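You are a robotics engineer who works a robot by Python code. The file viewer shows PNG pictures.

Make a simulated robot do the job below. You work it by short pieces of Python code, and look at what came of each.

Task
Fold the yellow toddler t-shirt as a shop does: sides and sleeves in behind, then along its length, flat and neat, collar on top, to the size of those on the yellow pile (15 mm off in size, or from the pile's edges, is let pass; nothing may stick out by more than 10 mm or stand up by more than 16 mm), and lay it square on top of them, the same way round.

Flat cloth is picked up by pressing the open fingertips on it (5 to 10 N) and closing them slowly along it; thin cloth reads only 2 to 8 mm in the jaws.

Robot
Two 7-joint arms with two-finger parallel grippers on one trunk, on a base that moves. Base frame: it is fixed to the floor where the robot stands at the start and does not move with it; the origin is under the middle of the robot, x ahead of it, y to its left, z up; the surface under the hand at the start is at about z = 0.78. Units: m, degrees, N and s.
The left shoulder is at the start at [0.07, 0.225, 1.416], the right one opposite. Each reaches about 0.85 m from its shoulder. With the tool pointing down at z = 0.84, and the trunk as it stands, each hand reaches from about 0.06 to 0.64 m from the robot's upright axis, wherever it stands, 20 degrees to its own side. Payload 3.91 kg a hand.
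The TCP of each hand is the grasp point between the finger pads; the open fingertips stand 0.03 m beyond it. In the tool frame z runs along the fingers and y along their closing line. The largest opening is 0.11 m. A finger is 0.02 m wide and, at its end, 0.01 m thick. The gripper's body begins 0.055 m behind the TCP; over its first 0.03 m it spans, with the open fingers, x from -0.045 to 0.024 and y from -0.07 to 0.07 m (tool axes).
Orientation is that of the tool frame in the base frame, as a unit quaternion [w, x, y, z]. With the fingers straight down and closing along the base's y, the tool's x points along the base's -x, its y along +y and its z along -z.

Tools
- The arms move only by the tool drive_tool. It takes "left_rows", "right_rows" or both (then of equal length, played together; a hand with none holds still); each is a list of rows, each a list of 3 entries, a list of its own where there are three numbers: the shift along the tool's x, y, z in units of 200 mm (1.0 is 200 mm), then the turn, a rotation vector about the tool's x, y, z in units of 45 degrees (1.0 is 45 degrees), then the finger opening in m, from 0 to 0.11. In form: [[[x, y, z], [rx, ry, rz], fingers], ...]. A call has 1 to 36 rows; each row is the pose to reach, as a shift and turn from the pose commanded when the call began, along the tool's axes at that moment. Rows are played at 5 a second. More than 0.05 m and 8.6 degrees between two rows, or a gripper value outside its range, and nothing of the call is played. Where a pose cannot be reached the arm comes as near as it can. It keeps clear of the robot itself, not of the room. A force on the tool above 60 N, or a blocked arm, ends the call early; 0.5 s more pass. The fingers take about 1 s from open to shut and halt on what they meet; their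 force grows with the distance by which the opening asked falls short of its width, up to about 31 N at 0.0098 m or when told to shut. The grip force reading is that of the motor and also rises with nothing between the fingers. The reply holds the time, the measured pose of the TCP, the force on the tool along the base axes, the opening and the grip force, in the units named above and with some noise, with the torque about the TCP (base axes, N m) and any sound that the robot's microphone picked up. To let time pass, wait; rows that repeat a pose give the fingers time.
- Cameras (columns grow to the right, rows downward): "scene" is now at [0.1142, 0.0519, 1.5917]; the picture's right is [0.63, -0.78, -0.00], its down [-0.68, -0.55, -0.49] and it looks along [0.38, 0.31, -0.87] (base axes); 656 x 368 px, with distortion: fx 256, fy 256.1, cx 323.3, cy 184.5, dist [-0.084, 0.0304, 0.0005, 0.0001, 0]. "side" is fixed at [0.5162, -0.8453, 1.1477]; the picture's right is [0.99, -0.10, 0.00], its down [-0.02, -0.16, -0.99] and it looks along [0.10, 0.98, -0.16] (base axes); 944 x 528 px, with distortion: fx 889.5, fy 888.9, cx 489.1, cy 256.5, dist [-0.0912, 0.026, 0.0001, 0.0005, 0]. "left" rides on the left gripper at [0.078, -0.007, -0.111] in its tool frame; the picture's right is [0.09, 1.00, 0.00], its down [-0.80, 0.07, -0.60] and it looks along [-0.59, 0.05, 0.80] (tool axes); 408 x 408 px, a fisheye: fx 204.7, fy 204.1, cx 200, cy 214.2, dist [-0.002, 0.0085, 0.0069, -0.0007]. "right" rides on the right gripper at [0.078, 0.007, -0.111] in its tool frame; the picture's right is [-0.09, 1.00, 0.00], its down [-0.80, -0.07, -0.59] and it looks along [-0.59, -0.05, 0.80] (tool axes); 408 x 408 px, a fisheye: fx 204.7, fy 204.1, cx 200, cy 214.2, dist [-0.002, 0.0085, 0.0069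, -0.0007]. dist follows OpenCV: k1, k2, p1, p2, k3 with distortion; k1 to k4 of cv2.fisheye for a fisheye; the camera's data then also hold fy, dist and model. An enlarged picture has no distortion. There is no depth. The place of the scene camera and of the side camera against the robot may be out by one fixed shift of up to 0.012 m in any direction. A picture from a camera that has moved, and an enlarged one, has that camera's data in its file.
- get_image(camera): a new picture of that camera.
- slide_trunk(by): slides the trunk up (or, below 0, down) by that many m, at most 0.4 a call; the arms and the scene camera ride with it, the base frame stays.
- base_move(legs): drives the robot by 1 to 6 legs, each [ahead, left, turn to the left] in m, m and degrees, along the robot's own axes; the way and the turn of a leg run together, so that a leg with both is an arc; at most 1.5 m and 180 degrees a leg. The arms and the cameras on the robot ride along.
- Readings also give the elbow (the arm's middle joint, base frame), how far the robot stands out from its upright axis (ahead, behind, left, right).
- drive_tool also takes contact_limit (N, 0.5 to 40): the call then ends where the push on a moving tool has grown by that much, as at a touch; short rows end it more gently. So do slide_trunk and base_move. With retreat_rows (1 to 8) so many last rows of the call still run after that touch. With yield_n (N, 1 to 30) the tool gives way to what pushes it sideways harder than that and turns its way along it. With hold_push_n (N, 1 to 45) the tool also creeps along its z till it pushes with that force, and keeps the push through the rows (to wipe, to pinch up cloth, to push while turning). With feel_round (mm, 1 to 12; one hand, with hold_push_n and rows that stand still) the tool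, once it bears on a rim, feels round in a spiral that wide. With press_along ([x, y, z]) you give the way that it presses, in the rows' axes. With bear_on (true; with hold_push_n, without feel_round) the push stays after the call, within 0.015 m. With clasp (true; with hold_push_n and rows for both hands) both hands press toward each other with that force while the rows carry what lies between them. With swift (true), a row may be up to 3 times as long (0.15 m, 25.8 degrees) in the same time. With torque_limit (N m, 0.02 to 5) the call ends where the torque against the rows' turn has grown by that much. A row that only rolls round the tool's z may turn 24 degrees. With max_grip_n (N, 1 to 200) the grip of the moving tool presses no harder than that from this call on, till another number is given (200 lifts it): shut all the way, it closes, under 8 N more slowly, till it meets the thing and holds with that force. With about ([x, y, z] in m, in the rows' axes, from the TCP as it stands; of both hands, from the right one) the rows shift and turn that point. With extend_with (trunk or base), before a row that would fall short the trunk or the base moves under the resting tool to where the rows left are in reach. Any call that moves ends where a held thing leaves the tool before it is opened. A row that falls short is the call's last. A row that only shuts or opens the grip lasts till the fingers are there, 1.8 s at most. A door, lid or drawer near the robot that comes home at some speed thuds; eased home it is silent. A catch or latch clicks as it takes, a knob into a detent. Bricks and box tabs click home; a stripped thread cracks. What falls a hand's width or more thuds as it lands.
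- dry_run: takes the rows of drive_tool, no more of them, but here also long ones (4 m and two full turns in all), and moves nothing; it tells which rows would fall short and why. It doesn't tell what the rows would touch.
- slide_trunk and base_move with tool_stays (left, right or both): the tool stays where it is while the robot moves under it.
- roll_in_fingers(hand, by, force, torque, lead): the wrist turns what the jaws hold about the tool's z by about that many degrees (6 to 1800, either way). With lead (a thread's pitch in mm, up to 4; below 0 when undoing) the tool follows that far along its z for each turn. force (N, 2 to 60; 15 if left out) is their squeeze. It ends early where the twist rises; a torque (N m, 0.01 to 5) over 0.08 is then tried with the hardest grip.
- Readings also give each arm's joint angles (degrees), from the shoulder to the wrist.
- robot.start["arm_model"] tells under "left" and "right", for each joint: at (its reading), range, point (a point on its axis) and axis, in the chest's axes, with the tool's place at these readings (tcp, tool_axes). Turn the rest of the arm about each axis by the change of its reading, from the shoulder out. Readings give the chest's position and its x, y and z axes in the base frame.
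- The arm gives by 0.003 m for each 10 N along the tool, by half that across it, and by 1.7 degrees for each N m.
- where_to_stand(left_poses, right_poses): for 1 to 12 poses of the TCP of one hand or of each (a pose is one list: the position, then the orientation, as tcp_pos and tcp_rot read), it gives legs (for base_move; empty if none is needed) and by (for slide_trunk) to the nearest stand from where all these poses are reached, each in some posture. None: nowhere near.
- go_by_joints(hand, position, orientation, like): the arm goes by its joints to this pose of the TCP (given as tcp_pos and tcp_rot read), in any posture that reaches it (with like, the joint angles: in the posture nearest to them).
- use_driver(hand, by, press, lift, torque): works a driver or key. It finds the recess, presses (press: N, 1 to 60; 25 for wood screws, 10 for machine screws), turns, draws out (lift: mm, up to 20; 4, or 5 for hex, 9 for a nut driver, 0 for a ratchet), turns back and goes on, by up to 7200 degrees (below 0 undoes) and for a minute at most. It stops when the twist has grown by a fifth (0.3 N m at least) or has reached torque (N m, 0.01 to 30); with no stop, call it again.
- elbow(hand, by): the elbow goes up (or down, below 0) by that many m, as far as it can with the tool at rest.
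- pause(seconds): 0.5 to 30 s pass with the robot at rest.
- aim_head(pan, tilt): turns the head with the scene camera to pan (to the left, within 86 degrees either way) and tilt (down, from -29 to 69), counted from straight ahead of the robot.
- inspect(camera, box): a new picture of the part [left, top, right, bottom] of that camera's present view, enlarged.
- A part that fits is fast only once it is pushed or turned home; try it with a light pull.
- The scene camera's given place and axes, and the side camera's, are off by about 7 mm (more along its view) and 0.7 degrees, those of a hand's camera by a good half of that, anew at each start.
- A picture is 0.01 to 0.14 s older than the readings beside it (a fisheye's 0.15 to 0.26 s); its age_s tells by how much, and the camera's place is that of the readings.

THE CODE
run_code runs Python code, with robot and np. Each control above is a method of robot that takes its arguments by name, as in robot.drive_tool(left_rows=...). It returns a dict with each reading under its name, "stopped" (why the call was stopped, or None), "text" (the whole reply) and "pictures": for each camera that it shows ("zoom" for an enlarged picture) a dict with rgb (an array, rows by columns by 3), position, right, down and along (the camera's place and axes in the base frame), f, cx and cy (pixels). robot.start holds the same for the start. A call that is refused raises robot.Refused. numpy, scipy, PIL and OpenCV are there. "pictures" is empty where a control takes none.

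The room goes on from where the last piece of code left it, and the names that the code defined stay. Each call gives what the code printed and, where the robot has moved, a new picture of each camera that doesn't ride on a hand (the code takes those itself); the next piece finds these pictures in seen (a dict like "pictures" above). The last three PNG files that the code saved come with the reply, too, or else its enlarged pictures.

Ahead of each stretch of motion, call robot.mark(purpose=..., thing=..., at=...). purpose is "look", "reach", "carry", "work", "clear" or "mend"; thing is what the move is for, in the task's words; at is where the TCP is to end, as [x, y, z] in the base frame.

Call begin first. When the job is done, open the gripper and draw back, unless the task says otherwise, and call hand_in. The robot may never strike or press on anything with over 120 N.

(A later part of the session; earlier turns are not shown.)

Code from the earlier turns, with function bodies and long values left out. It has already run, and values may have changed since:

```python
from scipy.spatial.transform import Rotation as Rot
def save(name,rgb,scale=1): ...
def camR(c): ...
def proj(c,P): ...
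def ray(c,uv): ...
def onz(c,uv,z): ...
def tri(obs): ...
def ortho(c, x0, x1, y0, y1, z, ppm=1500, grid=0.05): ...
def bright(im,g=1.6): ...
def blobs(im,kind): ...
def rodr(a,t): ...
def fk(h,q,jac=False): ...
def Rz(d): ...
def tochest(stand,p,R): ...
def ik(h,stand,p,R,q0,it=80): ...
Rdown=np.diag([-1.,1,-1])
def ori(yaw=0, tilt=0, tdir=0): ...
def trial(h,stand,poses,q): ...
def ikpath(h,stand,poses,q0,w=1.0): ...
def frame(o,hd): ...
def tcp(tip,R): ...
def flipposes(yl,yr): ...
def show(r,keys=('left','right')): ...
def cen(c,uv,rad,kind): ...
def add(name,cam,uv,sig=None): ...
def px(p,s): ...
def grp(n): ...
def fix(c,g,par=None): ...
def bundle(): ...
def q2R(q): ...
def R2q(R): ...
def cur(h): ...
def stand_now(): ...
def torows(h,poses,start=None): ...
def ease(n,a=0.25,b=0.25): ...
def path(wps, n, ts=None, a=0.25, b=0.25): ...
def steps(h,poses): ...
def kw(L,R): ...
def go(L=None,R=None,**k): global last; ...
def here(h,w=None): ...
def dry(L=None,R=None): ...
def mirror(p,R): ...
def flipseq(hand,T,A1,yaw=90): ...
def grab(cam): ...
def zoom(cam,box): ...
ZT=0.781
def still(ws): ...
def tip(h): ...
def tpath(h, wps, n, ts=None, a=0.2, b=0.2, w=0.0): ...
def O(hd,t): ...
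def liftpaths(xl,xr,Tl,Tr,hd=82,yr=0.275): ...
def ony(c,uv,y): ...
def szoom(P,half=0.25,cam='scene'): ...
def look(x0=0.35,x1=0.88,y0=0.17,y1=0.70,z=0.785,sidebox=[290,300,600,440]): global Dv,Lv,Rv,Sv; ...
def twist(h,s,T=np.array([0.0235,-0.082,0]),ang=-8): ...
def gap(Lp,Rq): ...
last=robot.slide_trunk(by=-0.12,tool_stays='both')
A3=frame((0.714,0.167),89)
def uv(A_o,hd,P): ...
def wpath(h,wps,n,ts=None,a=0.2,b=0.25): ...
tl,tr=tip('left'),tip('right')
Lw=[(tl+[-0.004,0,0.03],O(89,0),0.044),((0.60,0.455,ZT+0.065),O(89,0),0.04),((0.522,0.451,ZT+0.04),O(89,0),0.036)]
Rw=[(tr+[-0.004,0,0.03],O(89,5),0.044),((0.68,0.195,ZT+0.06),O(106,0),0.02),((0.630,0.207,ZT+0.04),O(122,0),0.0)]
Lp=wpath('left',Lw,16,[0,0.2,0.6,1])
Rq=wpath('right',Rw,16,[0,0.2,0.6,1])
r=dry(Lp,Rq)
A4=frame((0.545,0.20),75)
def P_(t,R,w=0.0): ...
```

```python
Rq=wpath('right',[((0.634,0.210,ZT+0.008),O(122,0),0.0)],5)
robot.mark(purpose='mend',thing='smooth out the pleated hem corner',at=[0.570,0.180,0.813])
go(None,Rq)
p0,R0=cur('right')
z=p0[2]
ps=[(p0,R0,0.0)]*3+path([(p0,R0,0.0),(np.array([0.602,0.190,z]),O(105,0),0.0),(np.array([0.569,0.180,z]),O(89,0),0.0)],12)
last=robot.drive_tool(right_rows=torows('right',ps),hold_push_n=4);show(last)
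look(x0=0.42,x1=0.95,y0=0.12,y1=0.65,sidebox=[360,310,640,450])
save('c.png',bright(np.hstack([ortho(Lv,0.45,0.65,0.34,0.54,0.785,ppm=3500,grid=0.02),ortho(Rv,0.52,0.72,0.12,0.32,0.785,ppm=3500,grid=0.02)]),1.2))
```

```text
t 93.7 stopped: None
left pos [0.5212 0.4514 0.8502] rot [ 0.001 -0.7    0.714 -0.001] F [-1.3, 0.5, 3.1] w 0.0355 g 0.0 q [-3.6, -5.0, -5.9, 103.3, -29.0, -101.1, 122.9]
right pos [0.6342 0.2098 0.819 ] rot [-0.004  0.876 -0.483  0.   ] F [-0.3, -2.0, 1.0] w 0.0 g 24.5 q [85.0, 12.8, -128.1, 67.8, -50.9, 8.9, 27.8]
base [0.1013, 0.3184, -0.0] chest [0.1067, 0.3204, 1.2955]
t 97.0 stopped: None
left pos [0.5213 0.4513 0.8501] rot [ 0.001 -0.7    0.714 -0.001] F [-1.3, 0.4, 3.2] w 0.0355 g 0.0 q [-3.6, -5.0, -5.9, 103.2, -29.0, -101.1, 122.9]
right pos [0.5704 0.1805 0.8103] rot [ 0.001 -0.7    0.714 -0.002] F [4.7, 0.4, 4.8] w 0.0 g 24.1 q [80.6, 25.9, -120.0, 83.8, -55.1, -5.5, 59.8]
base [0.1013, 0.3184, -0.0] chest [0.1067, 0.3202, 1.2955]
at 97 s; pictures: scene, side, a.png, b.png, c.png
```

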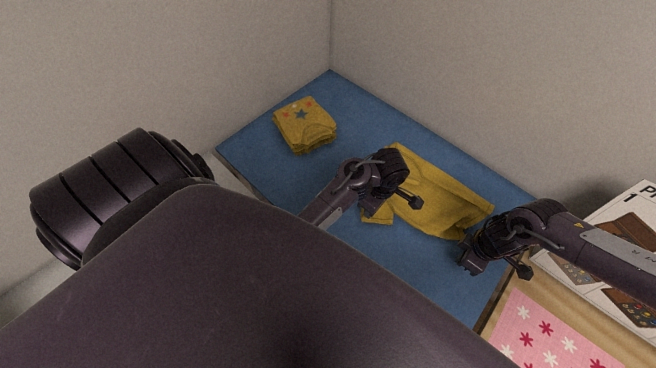

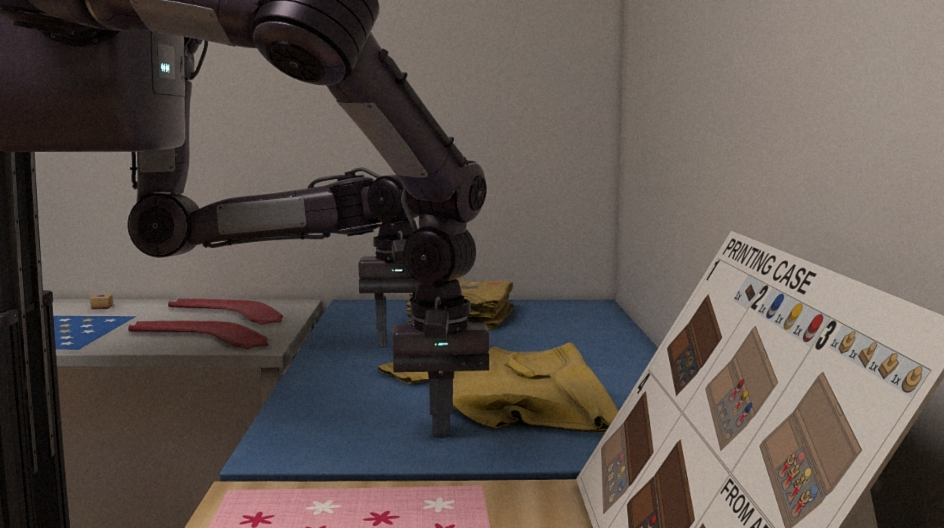

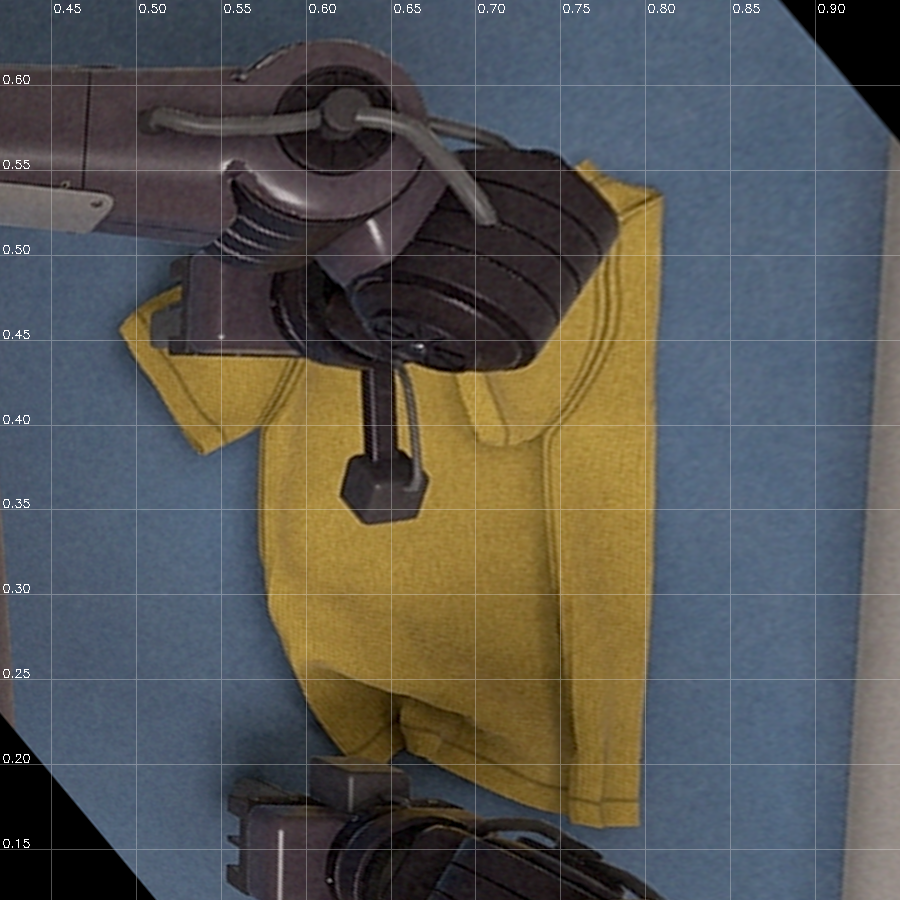

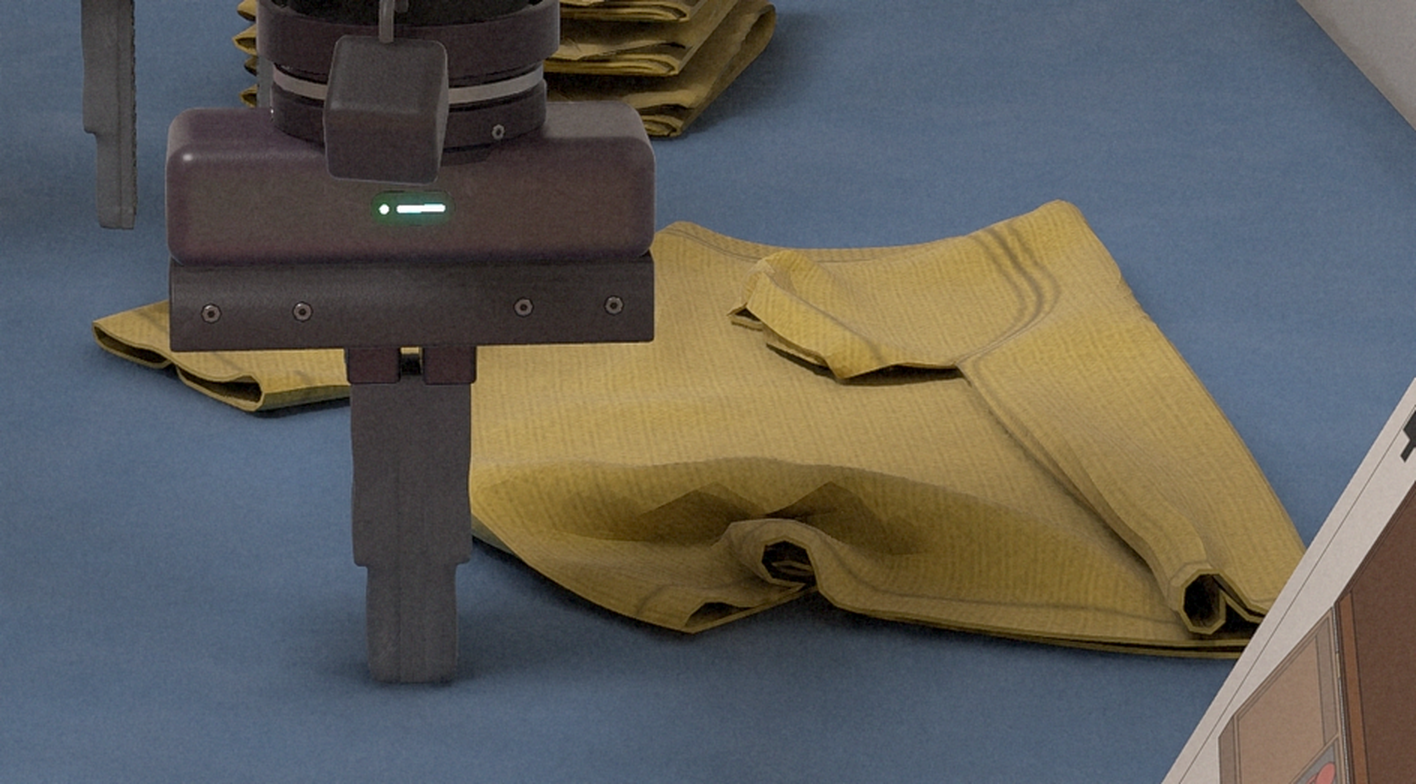

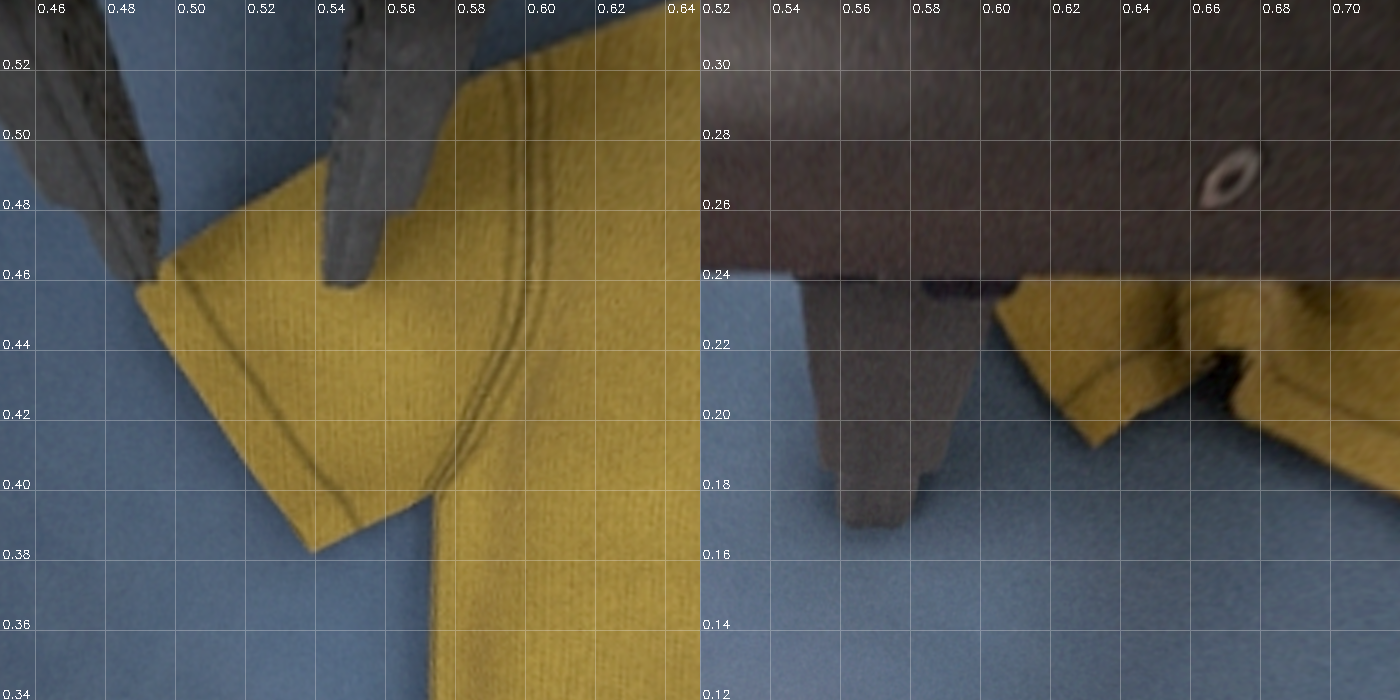

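```python
Rq=wpath('right',[((0.574,0.182,ZT+0.015),O(92,0),0.0),((0.615,0.200,ZT+0.028),O(112,0),0.0),((0.632,0.210,ZT+0.016),O(122,0),0.0),((0.633,0.210,ZT-0.0005),O(122,0),0.0)],14,[0,0.15,0.55,0.8,1])
robot.mark(purpose='mend',thing='smooth out the pleated hem corner',at=[0.569,0.180,0.812])
go(None,Rq+[Rq[-1]]*2)
p0,R0=cur('right');z=p0[2]
if z<0.8135:
    ps=[(p0,R0,0.0)]*1+path([(p0,R0,0.0),(np.array([0.602,0.190,z]),O(105,0),0.0),(np.array([0.569,0.180,z]),O(89,0),0.0)],12)
    last=robot.drive_tool(right_rows=torows('right',ps),hold_push_n=5);show(last)
look(x0=0.42,x1=0.95,y0=0.12,y1=0.65,sidebox=[360,310,640,450])
save('c.png',bright(np.hstack([ortho(Lv,0.45,0.65,0.34,0.54,0.785,ppm=3500,grid=0.02),ortho(Rv,0.52,0.72,0.12,0.32,0.785,ppm=3500,grid=0.02)]),1.2))
```

```text
t 100.4 stopped: None
left pos [0.5207 0.4516 0.8502] rot [ 0.001 -0.7    0.714 -0.001] F [-1.4, 0.4, 2.8] w 0.0355 g 0.0 q [-3.4, -5.0, -5.9, 103.0, -28.9, -101.1, 122.9]
right pos [0.6319 0.2101 0.8125] rot [ 0.002  0.875 -0.483 -0.001] F [-4.4, -1.1, 13.2] w 0.0 g 24.1 q [82.9, 12.3, -126.4, 65.5, -52.6, 8.2, 26.2]
base [0.1012, 0.3184, -0.0] chest [0.1046, 0.3205, 1.2955]
t 103.4 stopped: None
left pos [0.521  0.4513 0.8504] rot [ 0.001 -0.7    0.714 -0.001] F [-1.5, 0.4, 2.9] w 0.0355 g 0.1 q [-3.5, -5.0, -5.9, 103.2, -29.0, -101.1, 122.9]
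right pos [0.5699 0.1805 0.8126] rot [ 0.001 -0.7    0.714 -0.002] F [2.0, -3.0, 4.7] w 0.0 g 23.9 q [79.6, 26.6, -117.9, 83.7, -56.6, -6.3, 58.9]
base [0.1013, 0.3184, -0.0] chest [0.1058, 0.3202, 1.2954]
at 103 s; pictures: scene, side, a.png, b.png, c.png
```

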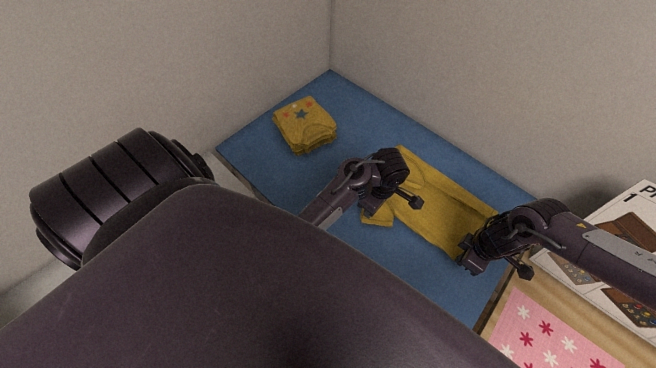

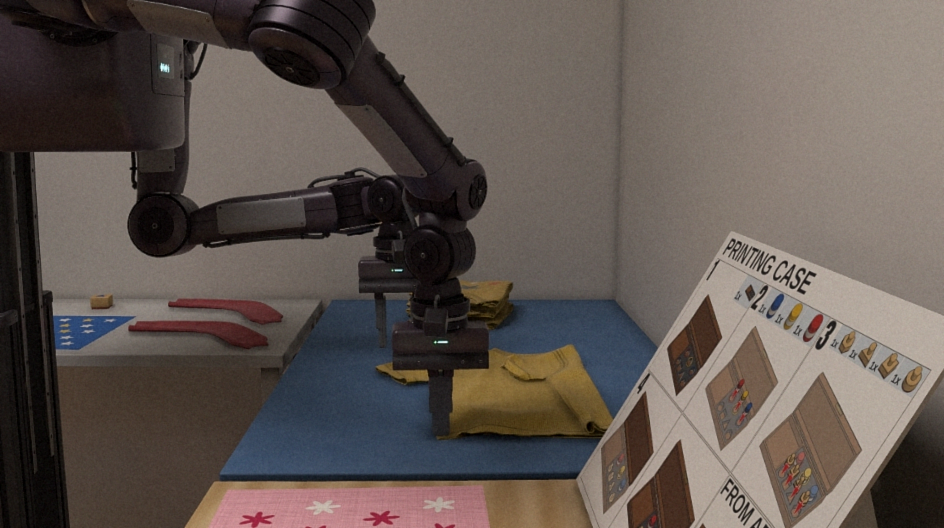

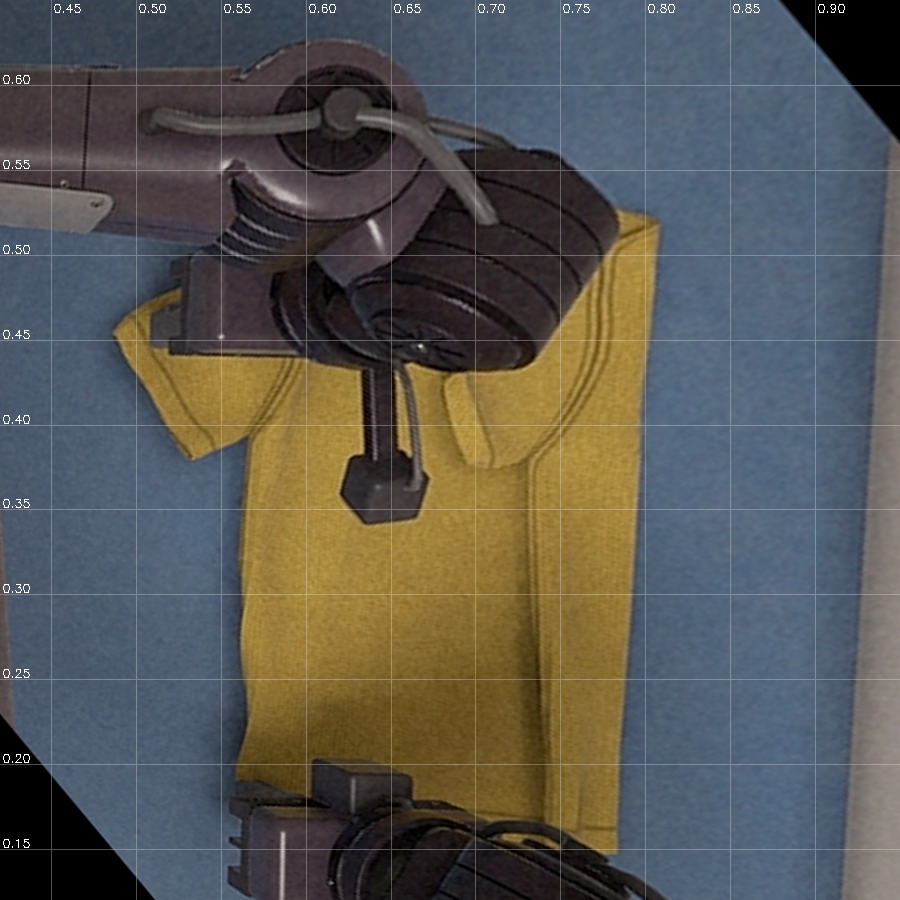

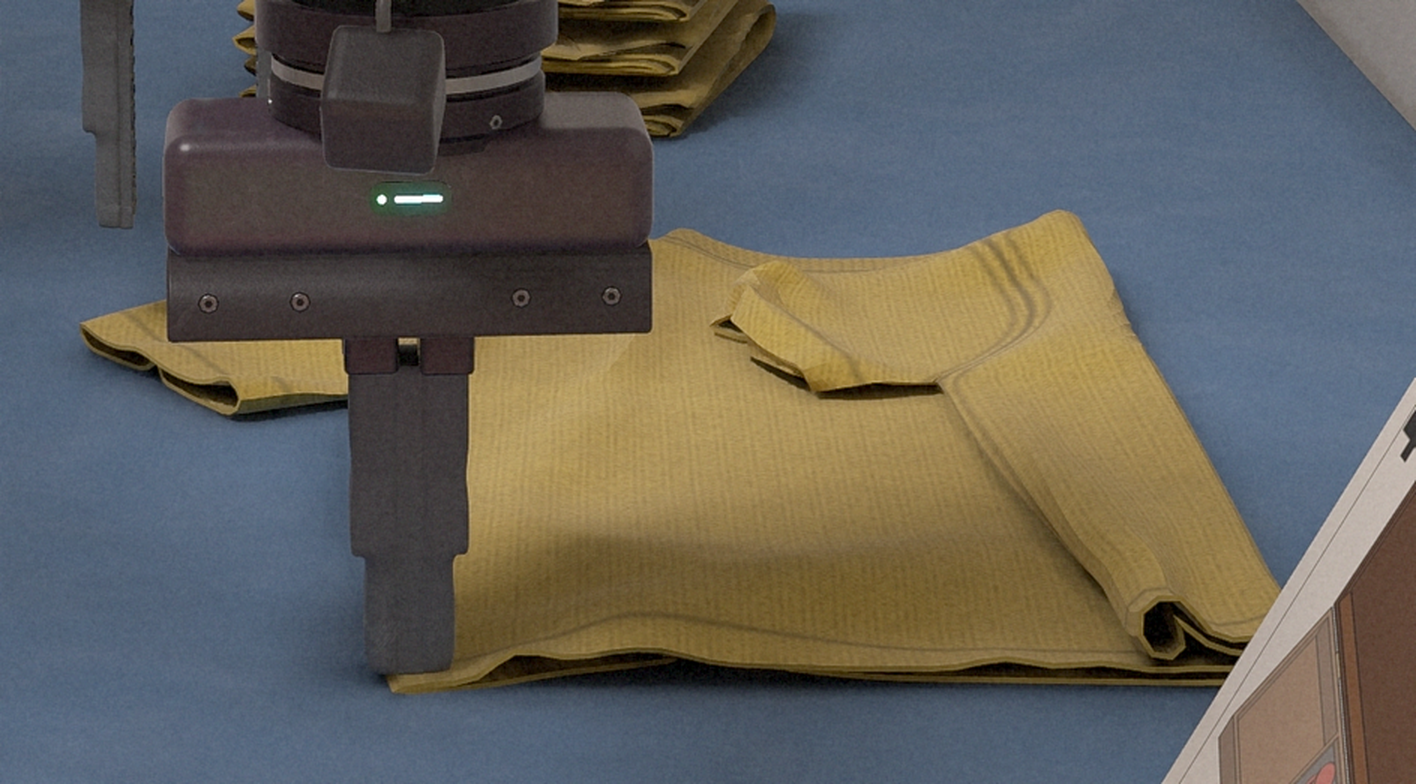

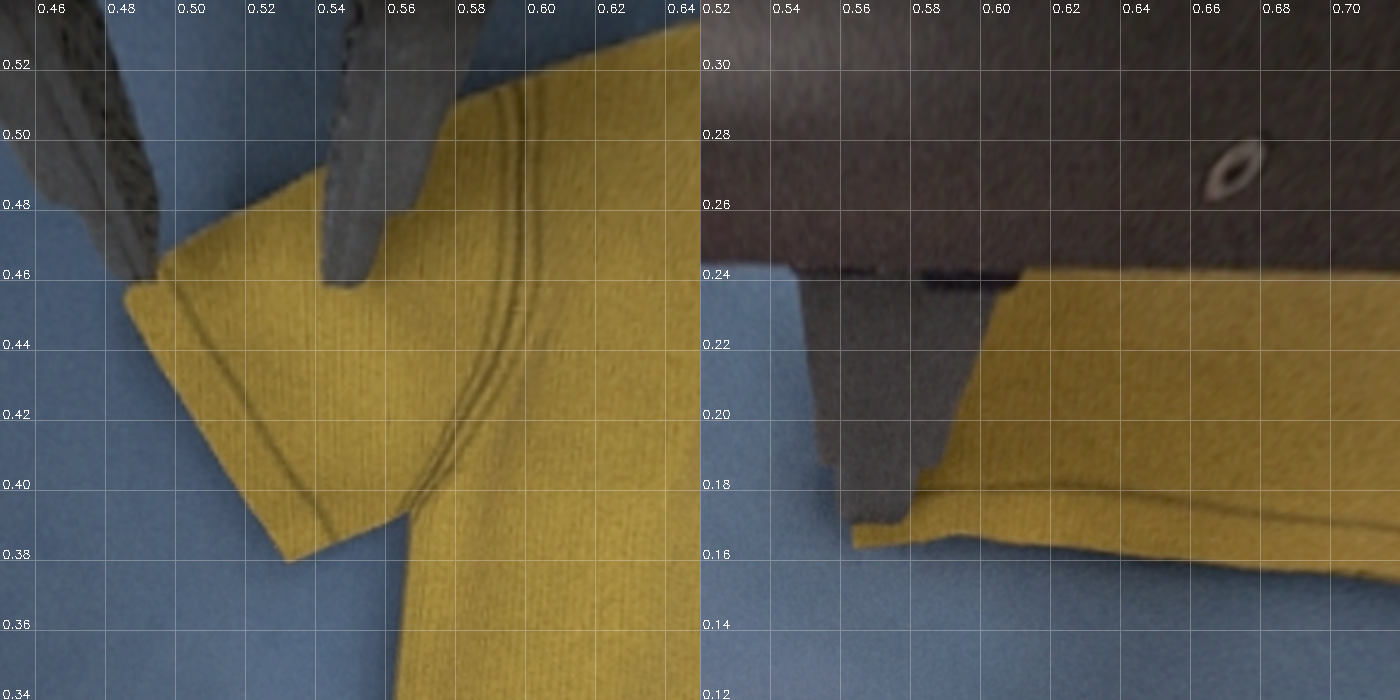

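```python
tr=tip('right')
Rq=wpath('right',[(tr+[0.001,0,0.014],O(88,0),0.004),((0.585,0.181,ZT+0.018),O(87,0),0.034)],7)
Lp=wpath('left',[((0.5225,0.449,ZT+0.012),O(87,0),0.036)],7)
robot.mark(purpose='reach',thing='near sleeve and hem corner',at=Lp[-1][0].tolist())
go(Lp+[Lp[-1]],Rq+[Rq[-1]])
look(x0=0.42,x1=0.95,y0=0.12,y1=0.65,sidebox=[360,330,640,460])
save('c.png',bright(np.hstack([ortho(Lv,0.45,0.65,0.34,0.54,0.785,ppm=3500,grid=0.02),ortho(Rv,0.52,0.72,0.12,0.32,0.785,ppm=3500,grid=0.02)]),1.2))
```

```text
t 105.8 stopped: None
left pos [0.5232 0.4493 0.8227] rot [ 0.001 -0.69   0.724  0.001] F [-1.4, -0.5, 1.9] w 0.0355 g 0.0 q [-3.0, -2.7, -7.5, 98.6, -28.6, -96.6, 123.0]
right pos [0.5838 0.1803 0.8267] rot [-0.002 -0.688  0.725  0.004] F [-2.2, -0.1, -0.8] w 0.0338 g 0.0 q [80.7, 26.4, -116.2, 82.0, -58.9, -3.9, 59.5]
base [0.1013, 0.3184, -0.0] chest [0.1065, 0.3199, 1.2954]
at 106 s; pictures: scene, side, a.png, b.png, c.png
```

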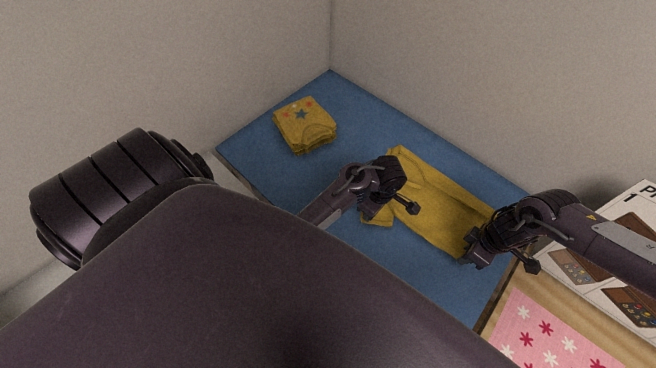

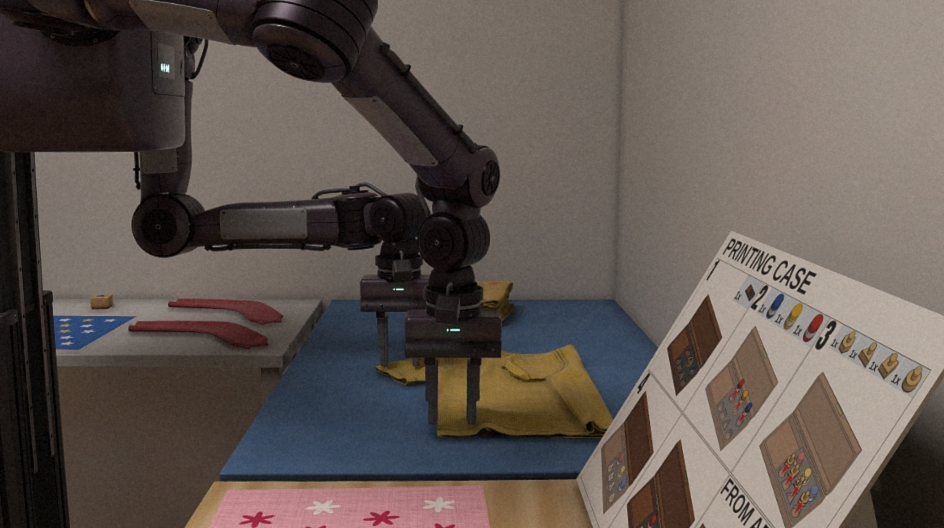

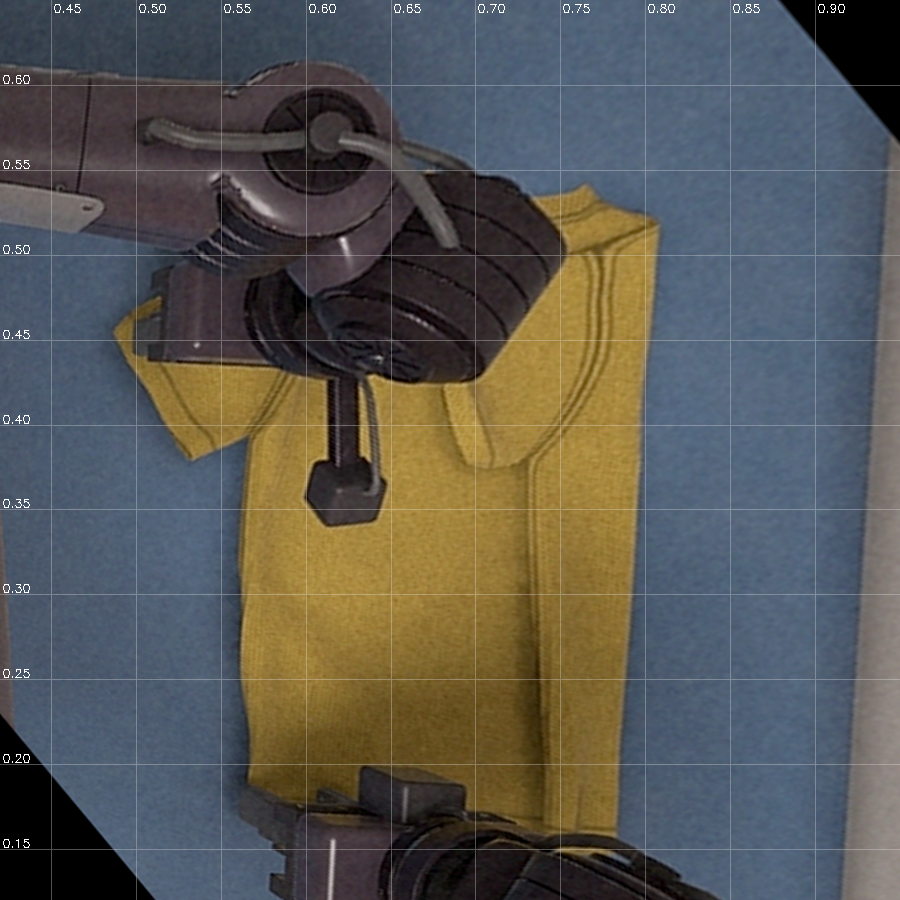

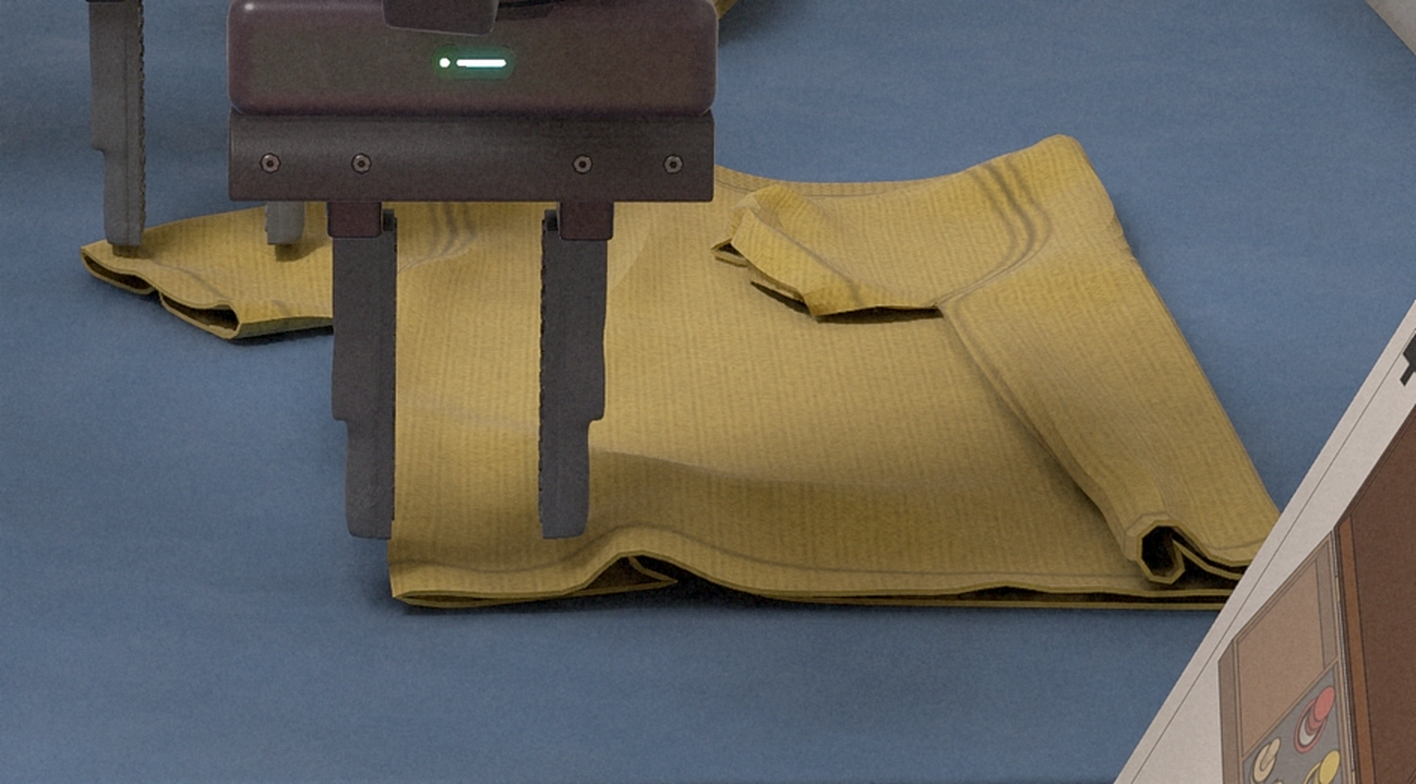

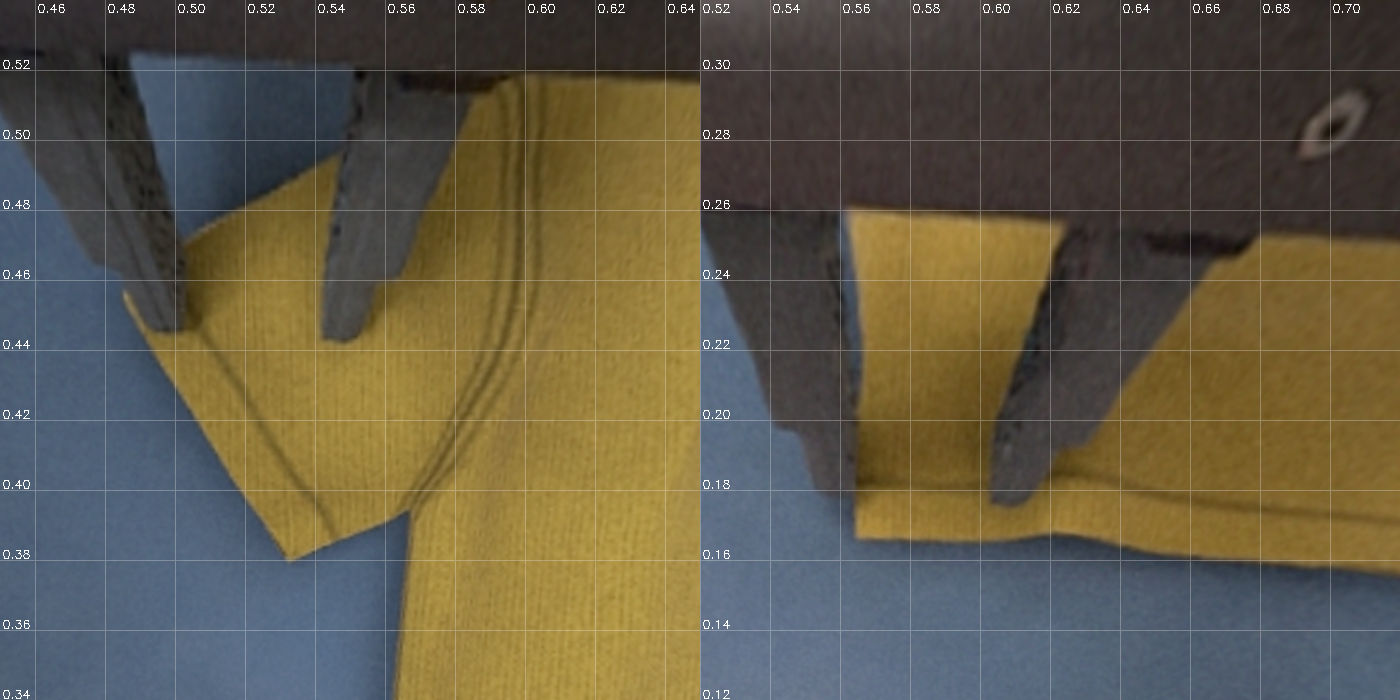

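```python
Rq=wpath('right',[((0.5845,0.184,ZT+0.003),O(87,0),0.029)],4)
Lp=wpath('left',[((0.5235,0.449,ZT+0.003),O(87,0),0.036)],4)
robot.mark(purpose='work',thing='pinch the near sleeve and hem corner',at=[0.5235,0.449,0.812])
go(Lp,Rq)
def pinch(wl,wr,n=8,F=7,pre=4):
    global last
    k={}
    for h,w in(('left',wl),('right',wr)):
        if w is not None: k[h+'_rows']=still([w]*pre+list(np.linspace(w,0,n+1)[1:])+[0,0])
    last=robot.drive_tool(**k,hold_push_n=F);show(last)
pinch(0.0355,0.029,n=8,F=8)
L3=zoom('left',[150,130,260,240]);R3=zoom('right',[150,130,260,240]);Dz=zoom('side',[370,340,560,450])
save('a.png',bright(np.hstack([L3['rgb'],R3['rgb']])),2);save('c.png',bright(Dz['rgb']))
```

```text
t 107.0 stopped: None
left pos [0.5236 0.4491 0.8138] rot [ 0.001 -0.687  0.727  0.001] F [-1.5, -0.1, 2.6] w 0.0355 g 0.0 q [-2.8, -2.0, -8.1, 97.2, -28.4, -95.2, 123.0]
right pos [0.5841 0.1836 0.8138] rot [ 0.001 -0.688  0.725  0.   ] F [-0.1, -1.5, 1.0] w 0.0288 g 0.1 q [79.1, 25.2, -116.5, 80.2, -57.4, -4.9, 59.1]
base [0.1013, 0.3184, -0.0] chest [0.1064, 0.3201, 1.2954]
t 116.4 stopped: None
left pos [0.524  0.4488 0.8123] rot [-0.002 -0.688  0.725 -0.001] F [-1.4, 0.2, 6.3] w 0.0022 g 30.8 q [-2.6, -2.1, -7.9, 96.6, -27.8, -94.8, 122.5]
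right pos [0.5851 0.1843 0.8128] rot [ 0.002 -0.689  0.725 -0.002] F [-1.0, -0.4, 8.8] w 0.0024 g 9.2 q [78.8, 24.8, -116.4, 79.6, -57.4, -5.1, 58.7]
base [0.1013, 0.3184, -0.0] chest [0.105, 0.3202, 1.2954]
at 116 s; pictures: scene, side, a.png, c.png
```

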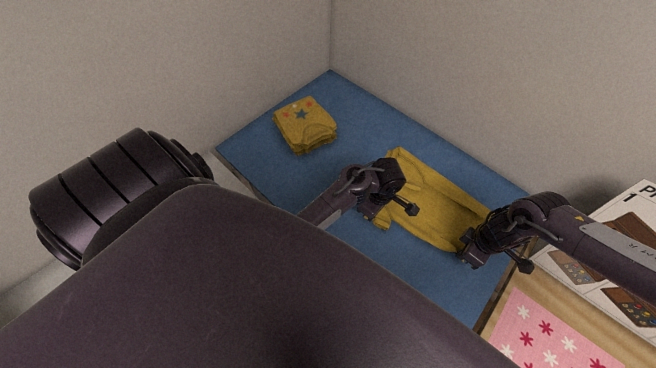

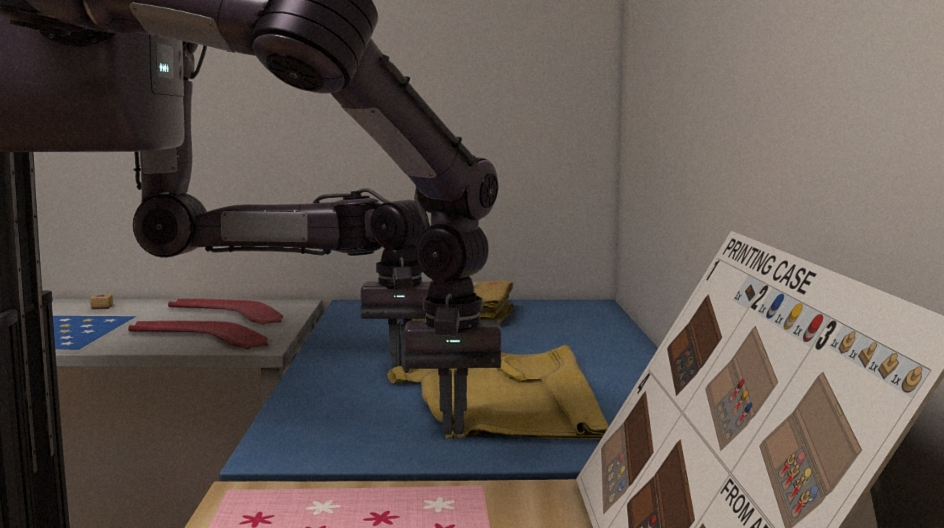

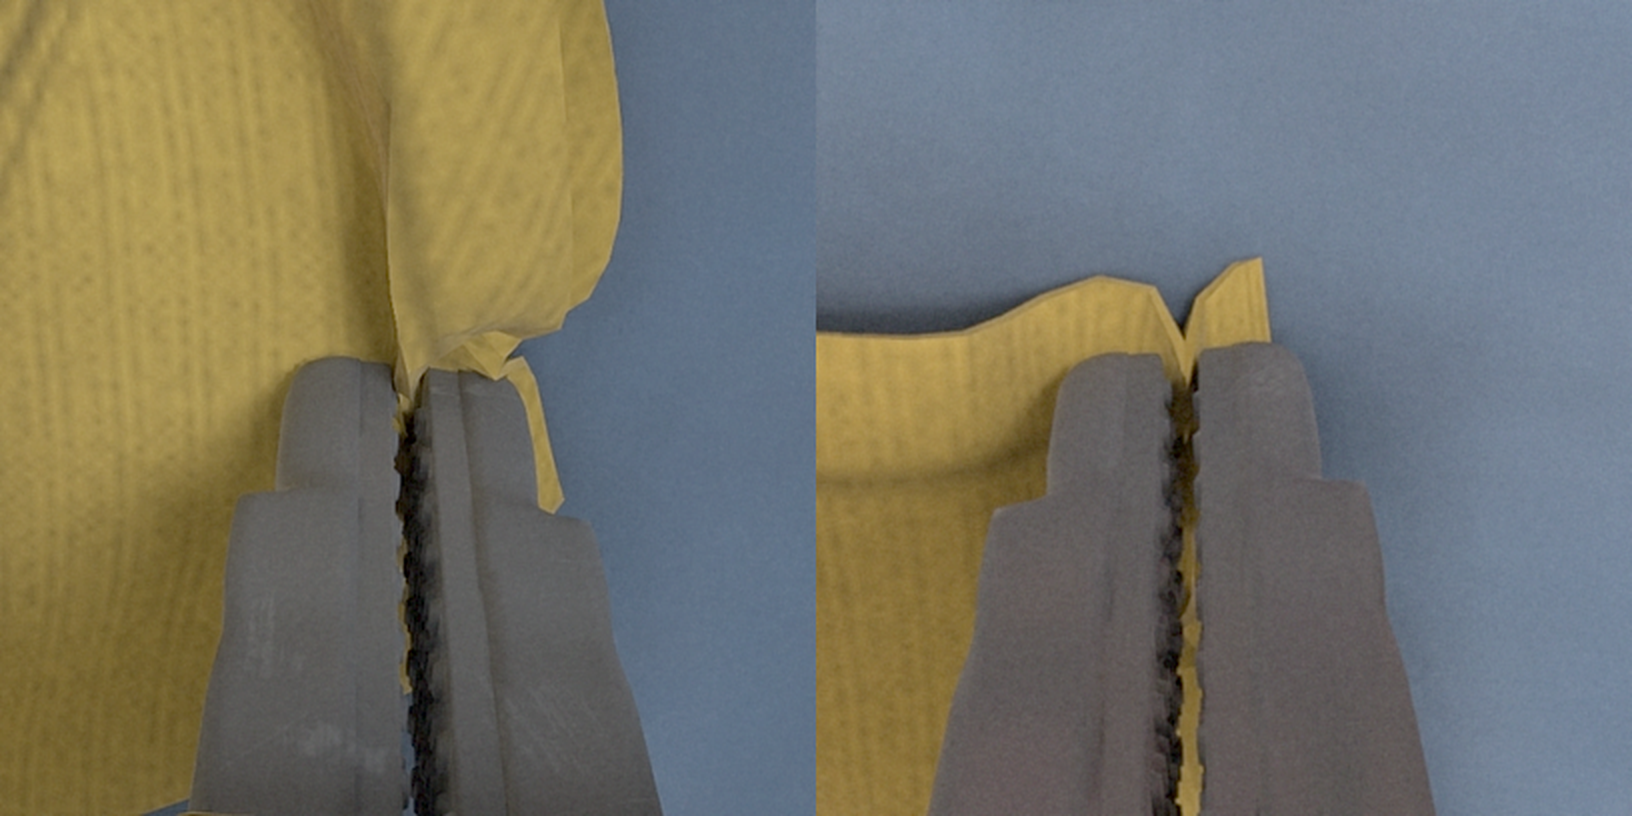

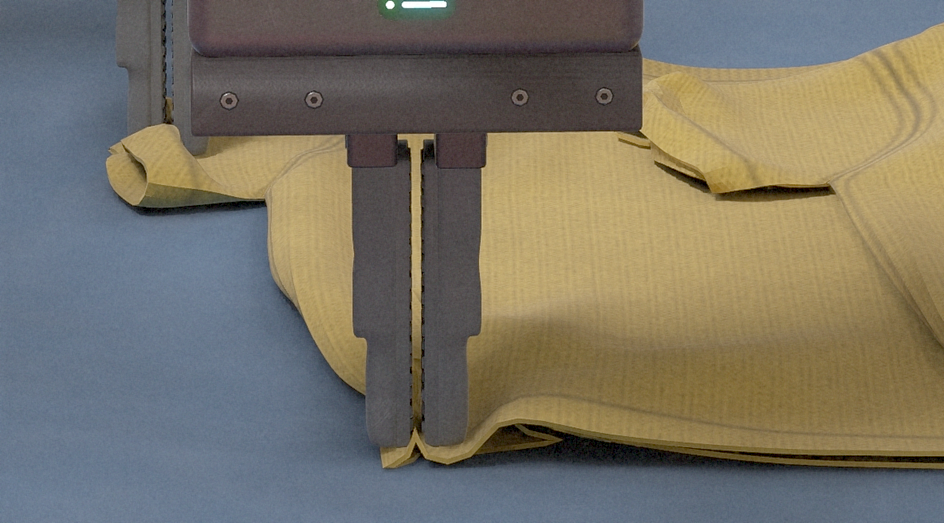

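```python
def Oc(hd,side,spread,pitch=0,flip=False):
    # fingers close along the shirt's length (heading hd); side -1 = near/left corner, +1 = far/right; camera outward
    base=Rz(hd-90+(180 if (side>0)!=flip else 0))@Rdown
    ev=np.array([np.cos(np.radians(hd)),np.sin(np.radians(hd)),0]);eu=np.array([ev[1],-ev[0],0])
    return Rot.from_rotvec(eu*np.radians(pitch)).as_matrix()@Rot.from_rotvec(ev*np.radians(spread*side)).as_matrix()@base
print(Oc(90,-1,15)[:,2].round(2),Oc(90,1,15)[:,2].round(2),Oc(90,1,0,30)[:,2].round(2),Oc(90,1,0)[:,0].round(2))
def emul(stand,p,R):
    s0=stand_now();pc,Rc=tochest(stand,p,R);Q=Rz(s0[2]);return Q@pc+np.array([s0[0],s0[1],s0[3]]),Q@Rc
def trypair(stand,A,hd,sl,sr,flipR,vs=((0.025,0.0),(0.19,0.17),(0.36,0.0))):
    L=[];R_=[]
    for v,h in ((vs[0][0],0.08),)+tuple(vs):
        Rl=Oc(hd,-1,sl);Rr=Oc(hd,1,sr,flip=flipR)
        L.append(emul(stand,tcp(A(-0.06,v,ZT+h),Rl),Rl)+(0.0,));R_.append(emul(stand,tcp(A(0.06,v,ZT+h),Rr),Rr)+(0.0,))
    return robot.dry_run(**kw(L,R_))['text']
for st in [(0.107,0.32,0,1.295),(0.107,0.32,25,1.295)]:
  for o,hd in [((0.545,0.20),75),((0.53,0.27),65)]:
    for sl,sr,fl in [(20,0,True),(20,0,False),(15,10,False)]:
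        print(st[2],o,hd,sl,sr,fl,'|',trypair(st,frame(o,hd),hd,sl,sr,fl)[:420].replace('; with extend_with the robot looks for a place from which the rows are in reach',''))
```

```text
[ 0.26 -0.   -0.97] [-0.26  0.   -0.97] [ 0.    0.5  -0.87] [ 1. -0.  0.]
0 (0.545, 0.2) 75 20 0 True | left hand would fall short: row 3 (row 3: the arm would meet the robot's body; short by 0.012 m and 0.0 degrees; another posture of the arm reaches the last pose)
right hand would fall short: row 4 (row 4: the arm would meet the robot's body; short by 0.188 m and 0.0 degrees; no clear posture reaches the last pose from here; it does with t
0 (0.545, 0.2) 75 20 0 False | left hand would fall short: row 3 (row 3: the arm would meet the robot's body; short by 0.012 m and 0.0 degrees; another posture of the arm reaches the last pose)
right hand would fall short: row 4 (row 4: the arm would meet the robot's body; short by 0.186 m and 0.0 degrees; no clear posture reaches the last pose from here; it does with t
0 (0.545, 0.2) 75 15 10 False | left hand would fall short: row 3, 4 (row 3: the arm would meet the robot's body; short by 0.033 m and 0.0 degrees; another posture of the arm reaches the last pose)
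right hand would fall short: row 4 (row 4: the arm would meet the robot's body; short by 0.222 m and 0.0 degrees; no clear posture reaches the last pose from here; it does wit
0 (0.53, 0.27) 65 20 0 True | right hand would fall short: row 3, 4 (row 3: the arm would meet the robot's body; short by 0.015 m and 0.0 degrees; no clear posture reaches the last pose from here; it does with the base 0.0 m ahead and 0.3 to the left and the trunk moved by -0.15)
0 (0.53, 0.27) 65 20 0 False | right hand would fall short: row 3, 4 (row 3: the arm would meet the robot's body; short by 0.01 m and 0.0 degrees; no clear posture reaches the last pose from here; it does with the base 0.141 m ahead and 0.141 to the left and the trunk moved by -0.3)
0 (0.53, 0.27) 65 15 10 False | left hand would fall short: row 3, 4 (row 3: the arm would meet the robot's body; short by 0.092 m and 0.0 degrees; another posture of the arm reaches the last pose)
right hand would fall short: row 3, 4 (row 3: the arm would meet the robot's body; short by 0.036 m and 0.0 degrees; no clear posture reaches the last pose from here; it does 
25 (0.545, 0.2) 75 20 0 True | left hand would fall short: row 1, 2, 3 (row 1: the arm would meet the robot's body; short by 0.034 m and 12.0 degrees; another posture of the arm reaches the last pose)
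right hand would fall short: row 3, 4 (row 3: joint 5, 7 at its end (1 is at the shoulder); short by 0.082 m and 0.0 degrees; another posture of the arm reaches the last p
25 (0.545, 0.2) 75 20 0 False | left hand would fall short: row 1, 2, 3 (row 1: the arm would meet the robot's body; short by 0.034 m and 12.0 degrees; another posture of the arm reaches the last pose)
right hand would fall short: row 4 (row 4: joint 3 at its end (1 is at the shoulder); short by 0.019 m and 0.0 degrees; another posture of the arm reaches the last pose; w
25 (0.545, 0.2) 75 15 10 False | left hand would fall short: row 1, 2, 3, 4 (row 1: the arm would meet the robot's body; short by 0.067 m and 22.0 degrees; another posture of the arm reaches the last pose)
right hand would fall short: row 4 (row 4: joint 3 at its end (1 is at the shoulder); short by 0.046 m and 0.0 degrees; the last pose is in reach with the trunk moved b
25 (0.53, 0.27) 65 20 0 True | right hand would fall short: row 1, 3, 4 (row 1: joint 5, 7 at its end (1 is at the shoulder); short by 0.009 m and 8.0 degrees; the last pose is in reach with the trunk moved by -0.15 m)
25 (0.53, 0.27) 65 20 0 False | right hand would fall short: row 4 (row 4: joint 3 at its end (1 is at the shoulder); short by 0.08 m and 0.0 degrees; the last pose is in reach with the trunk moved by -0.15 m)
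25 (0.53, 0.27) 65 15 10 False | left hand would fall short: row 3, 4 (row 3: the arm would meet the robot's body; short by 0.095 m and 0.0 degrees; another posture of the arm reaches the last pose)
right hand would fall short: row 4 (row 4: joint 3 at its end (1 is at the shoulder); short by 0.097 m and 0.0 degrees; the last pose is in reach with the trunk moved by -0.2
at 116 s; pictures: scene, side
```

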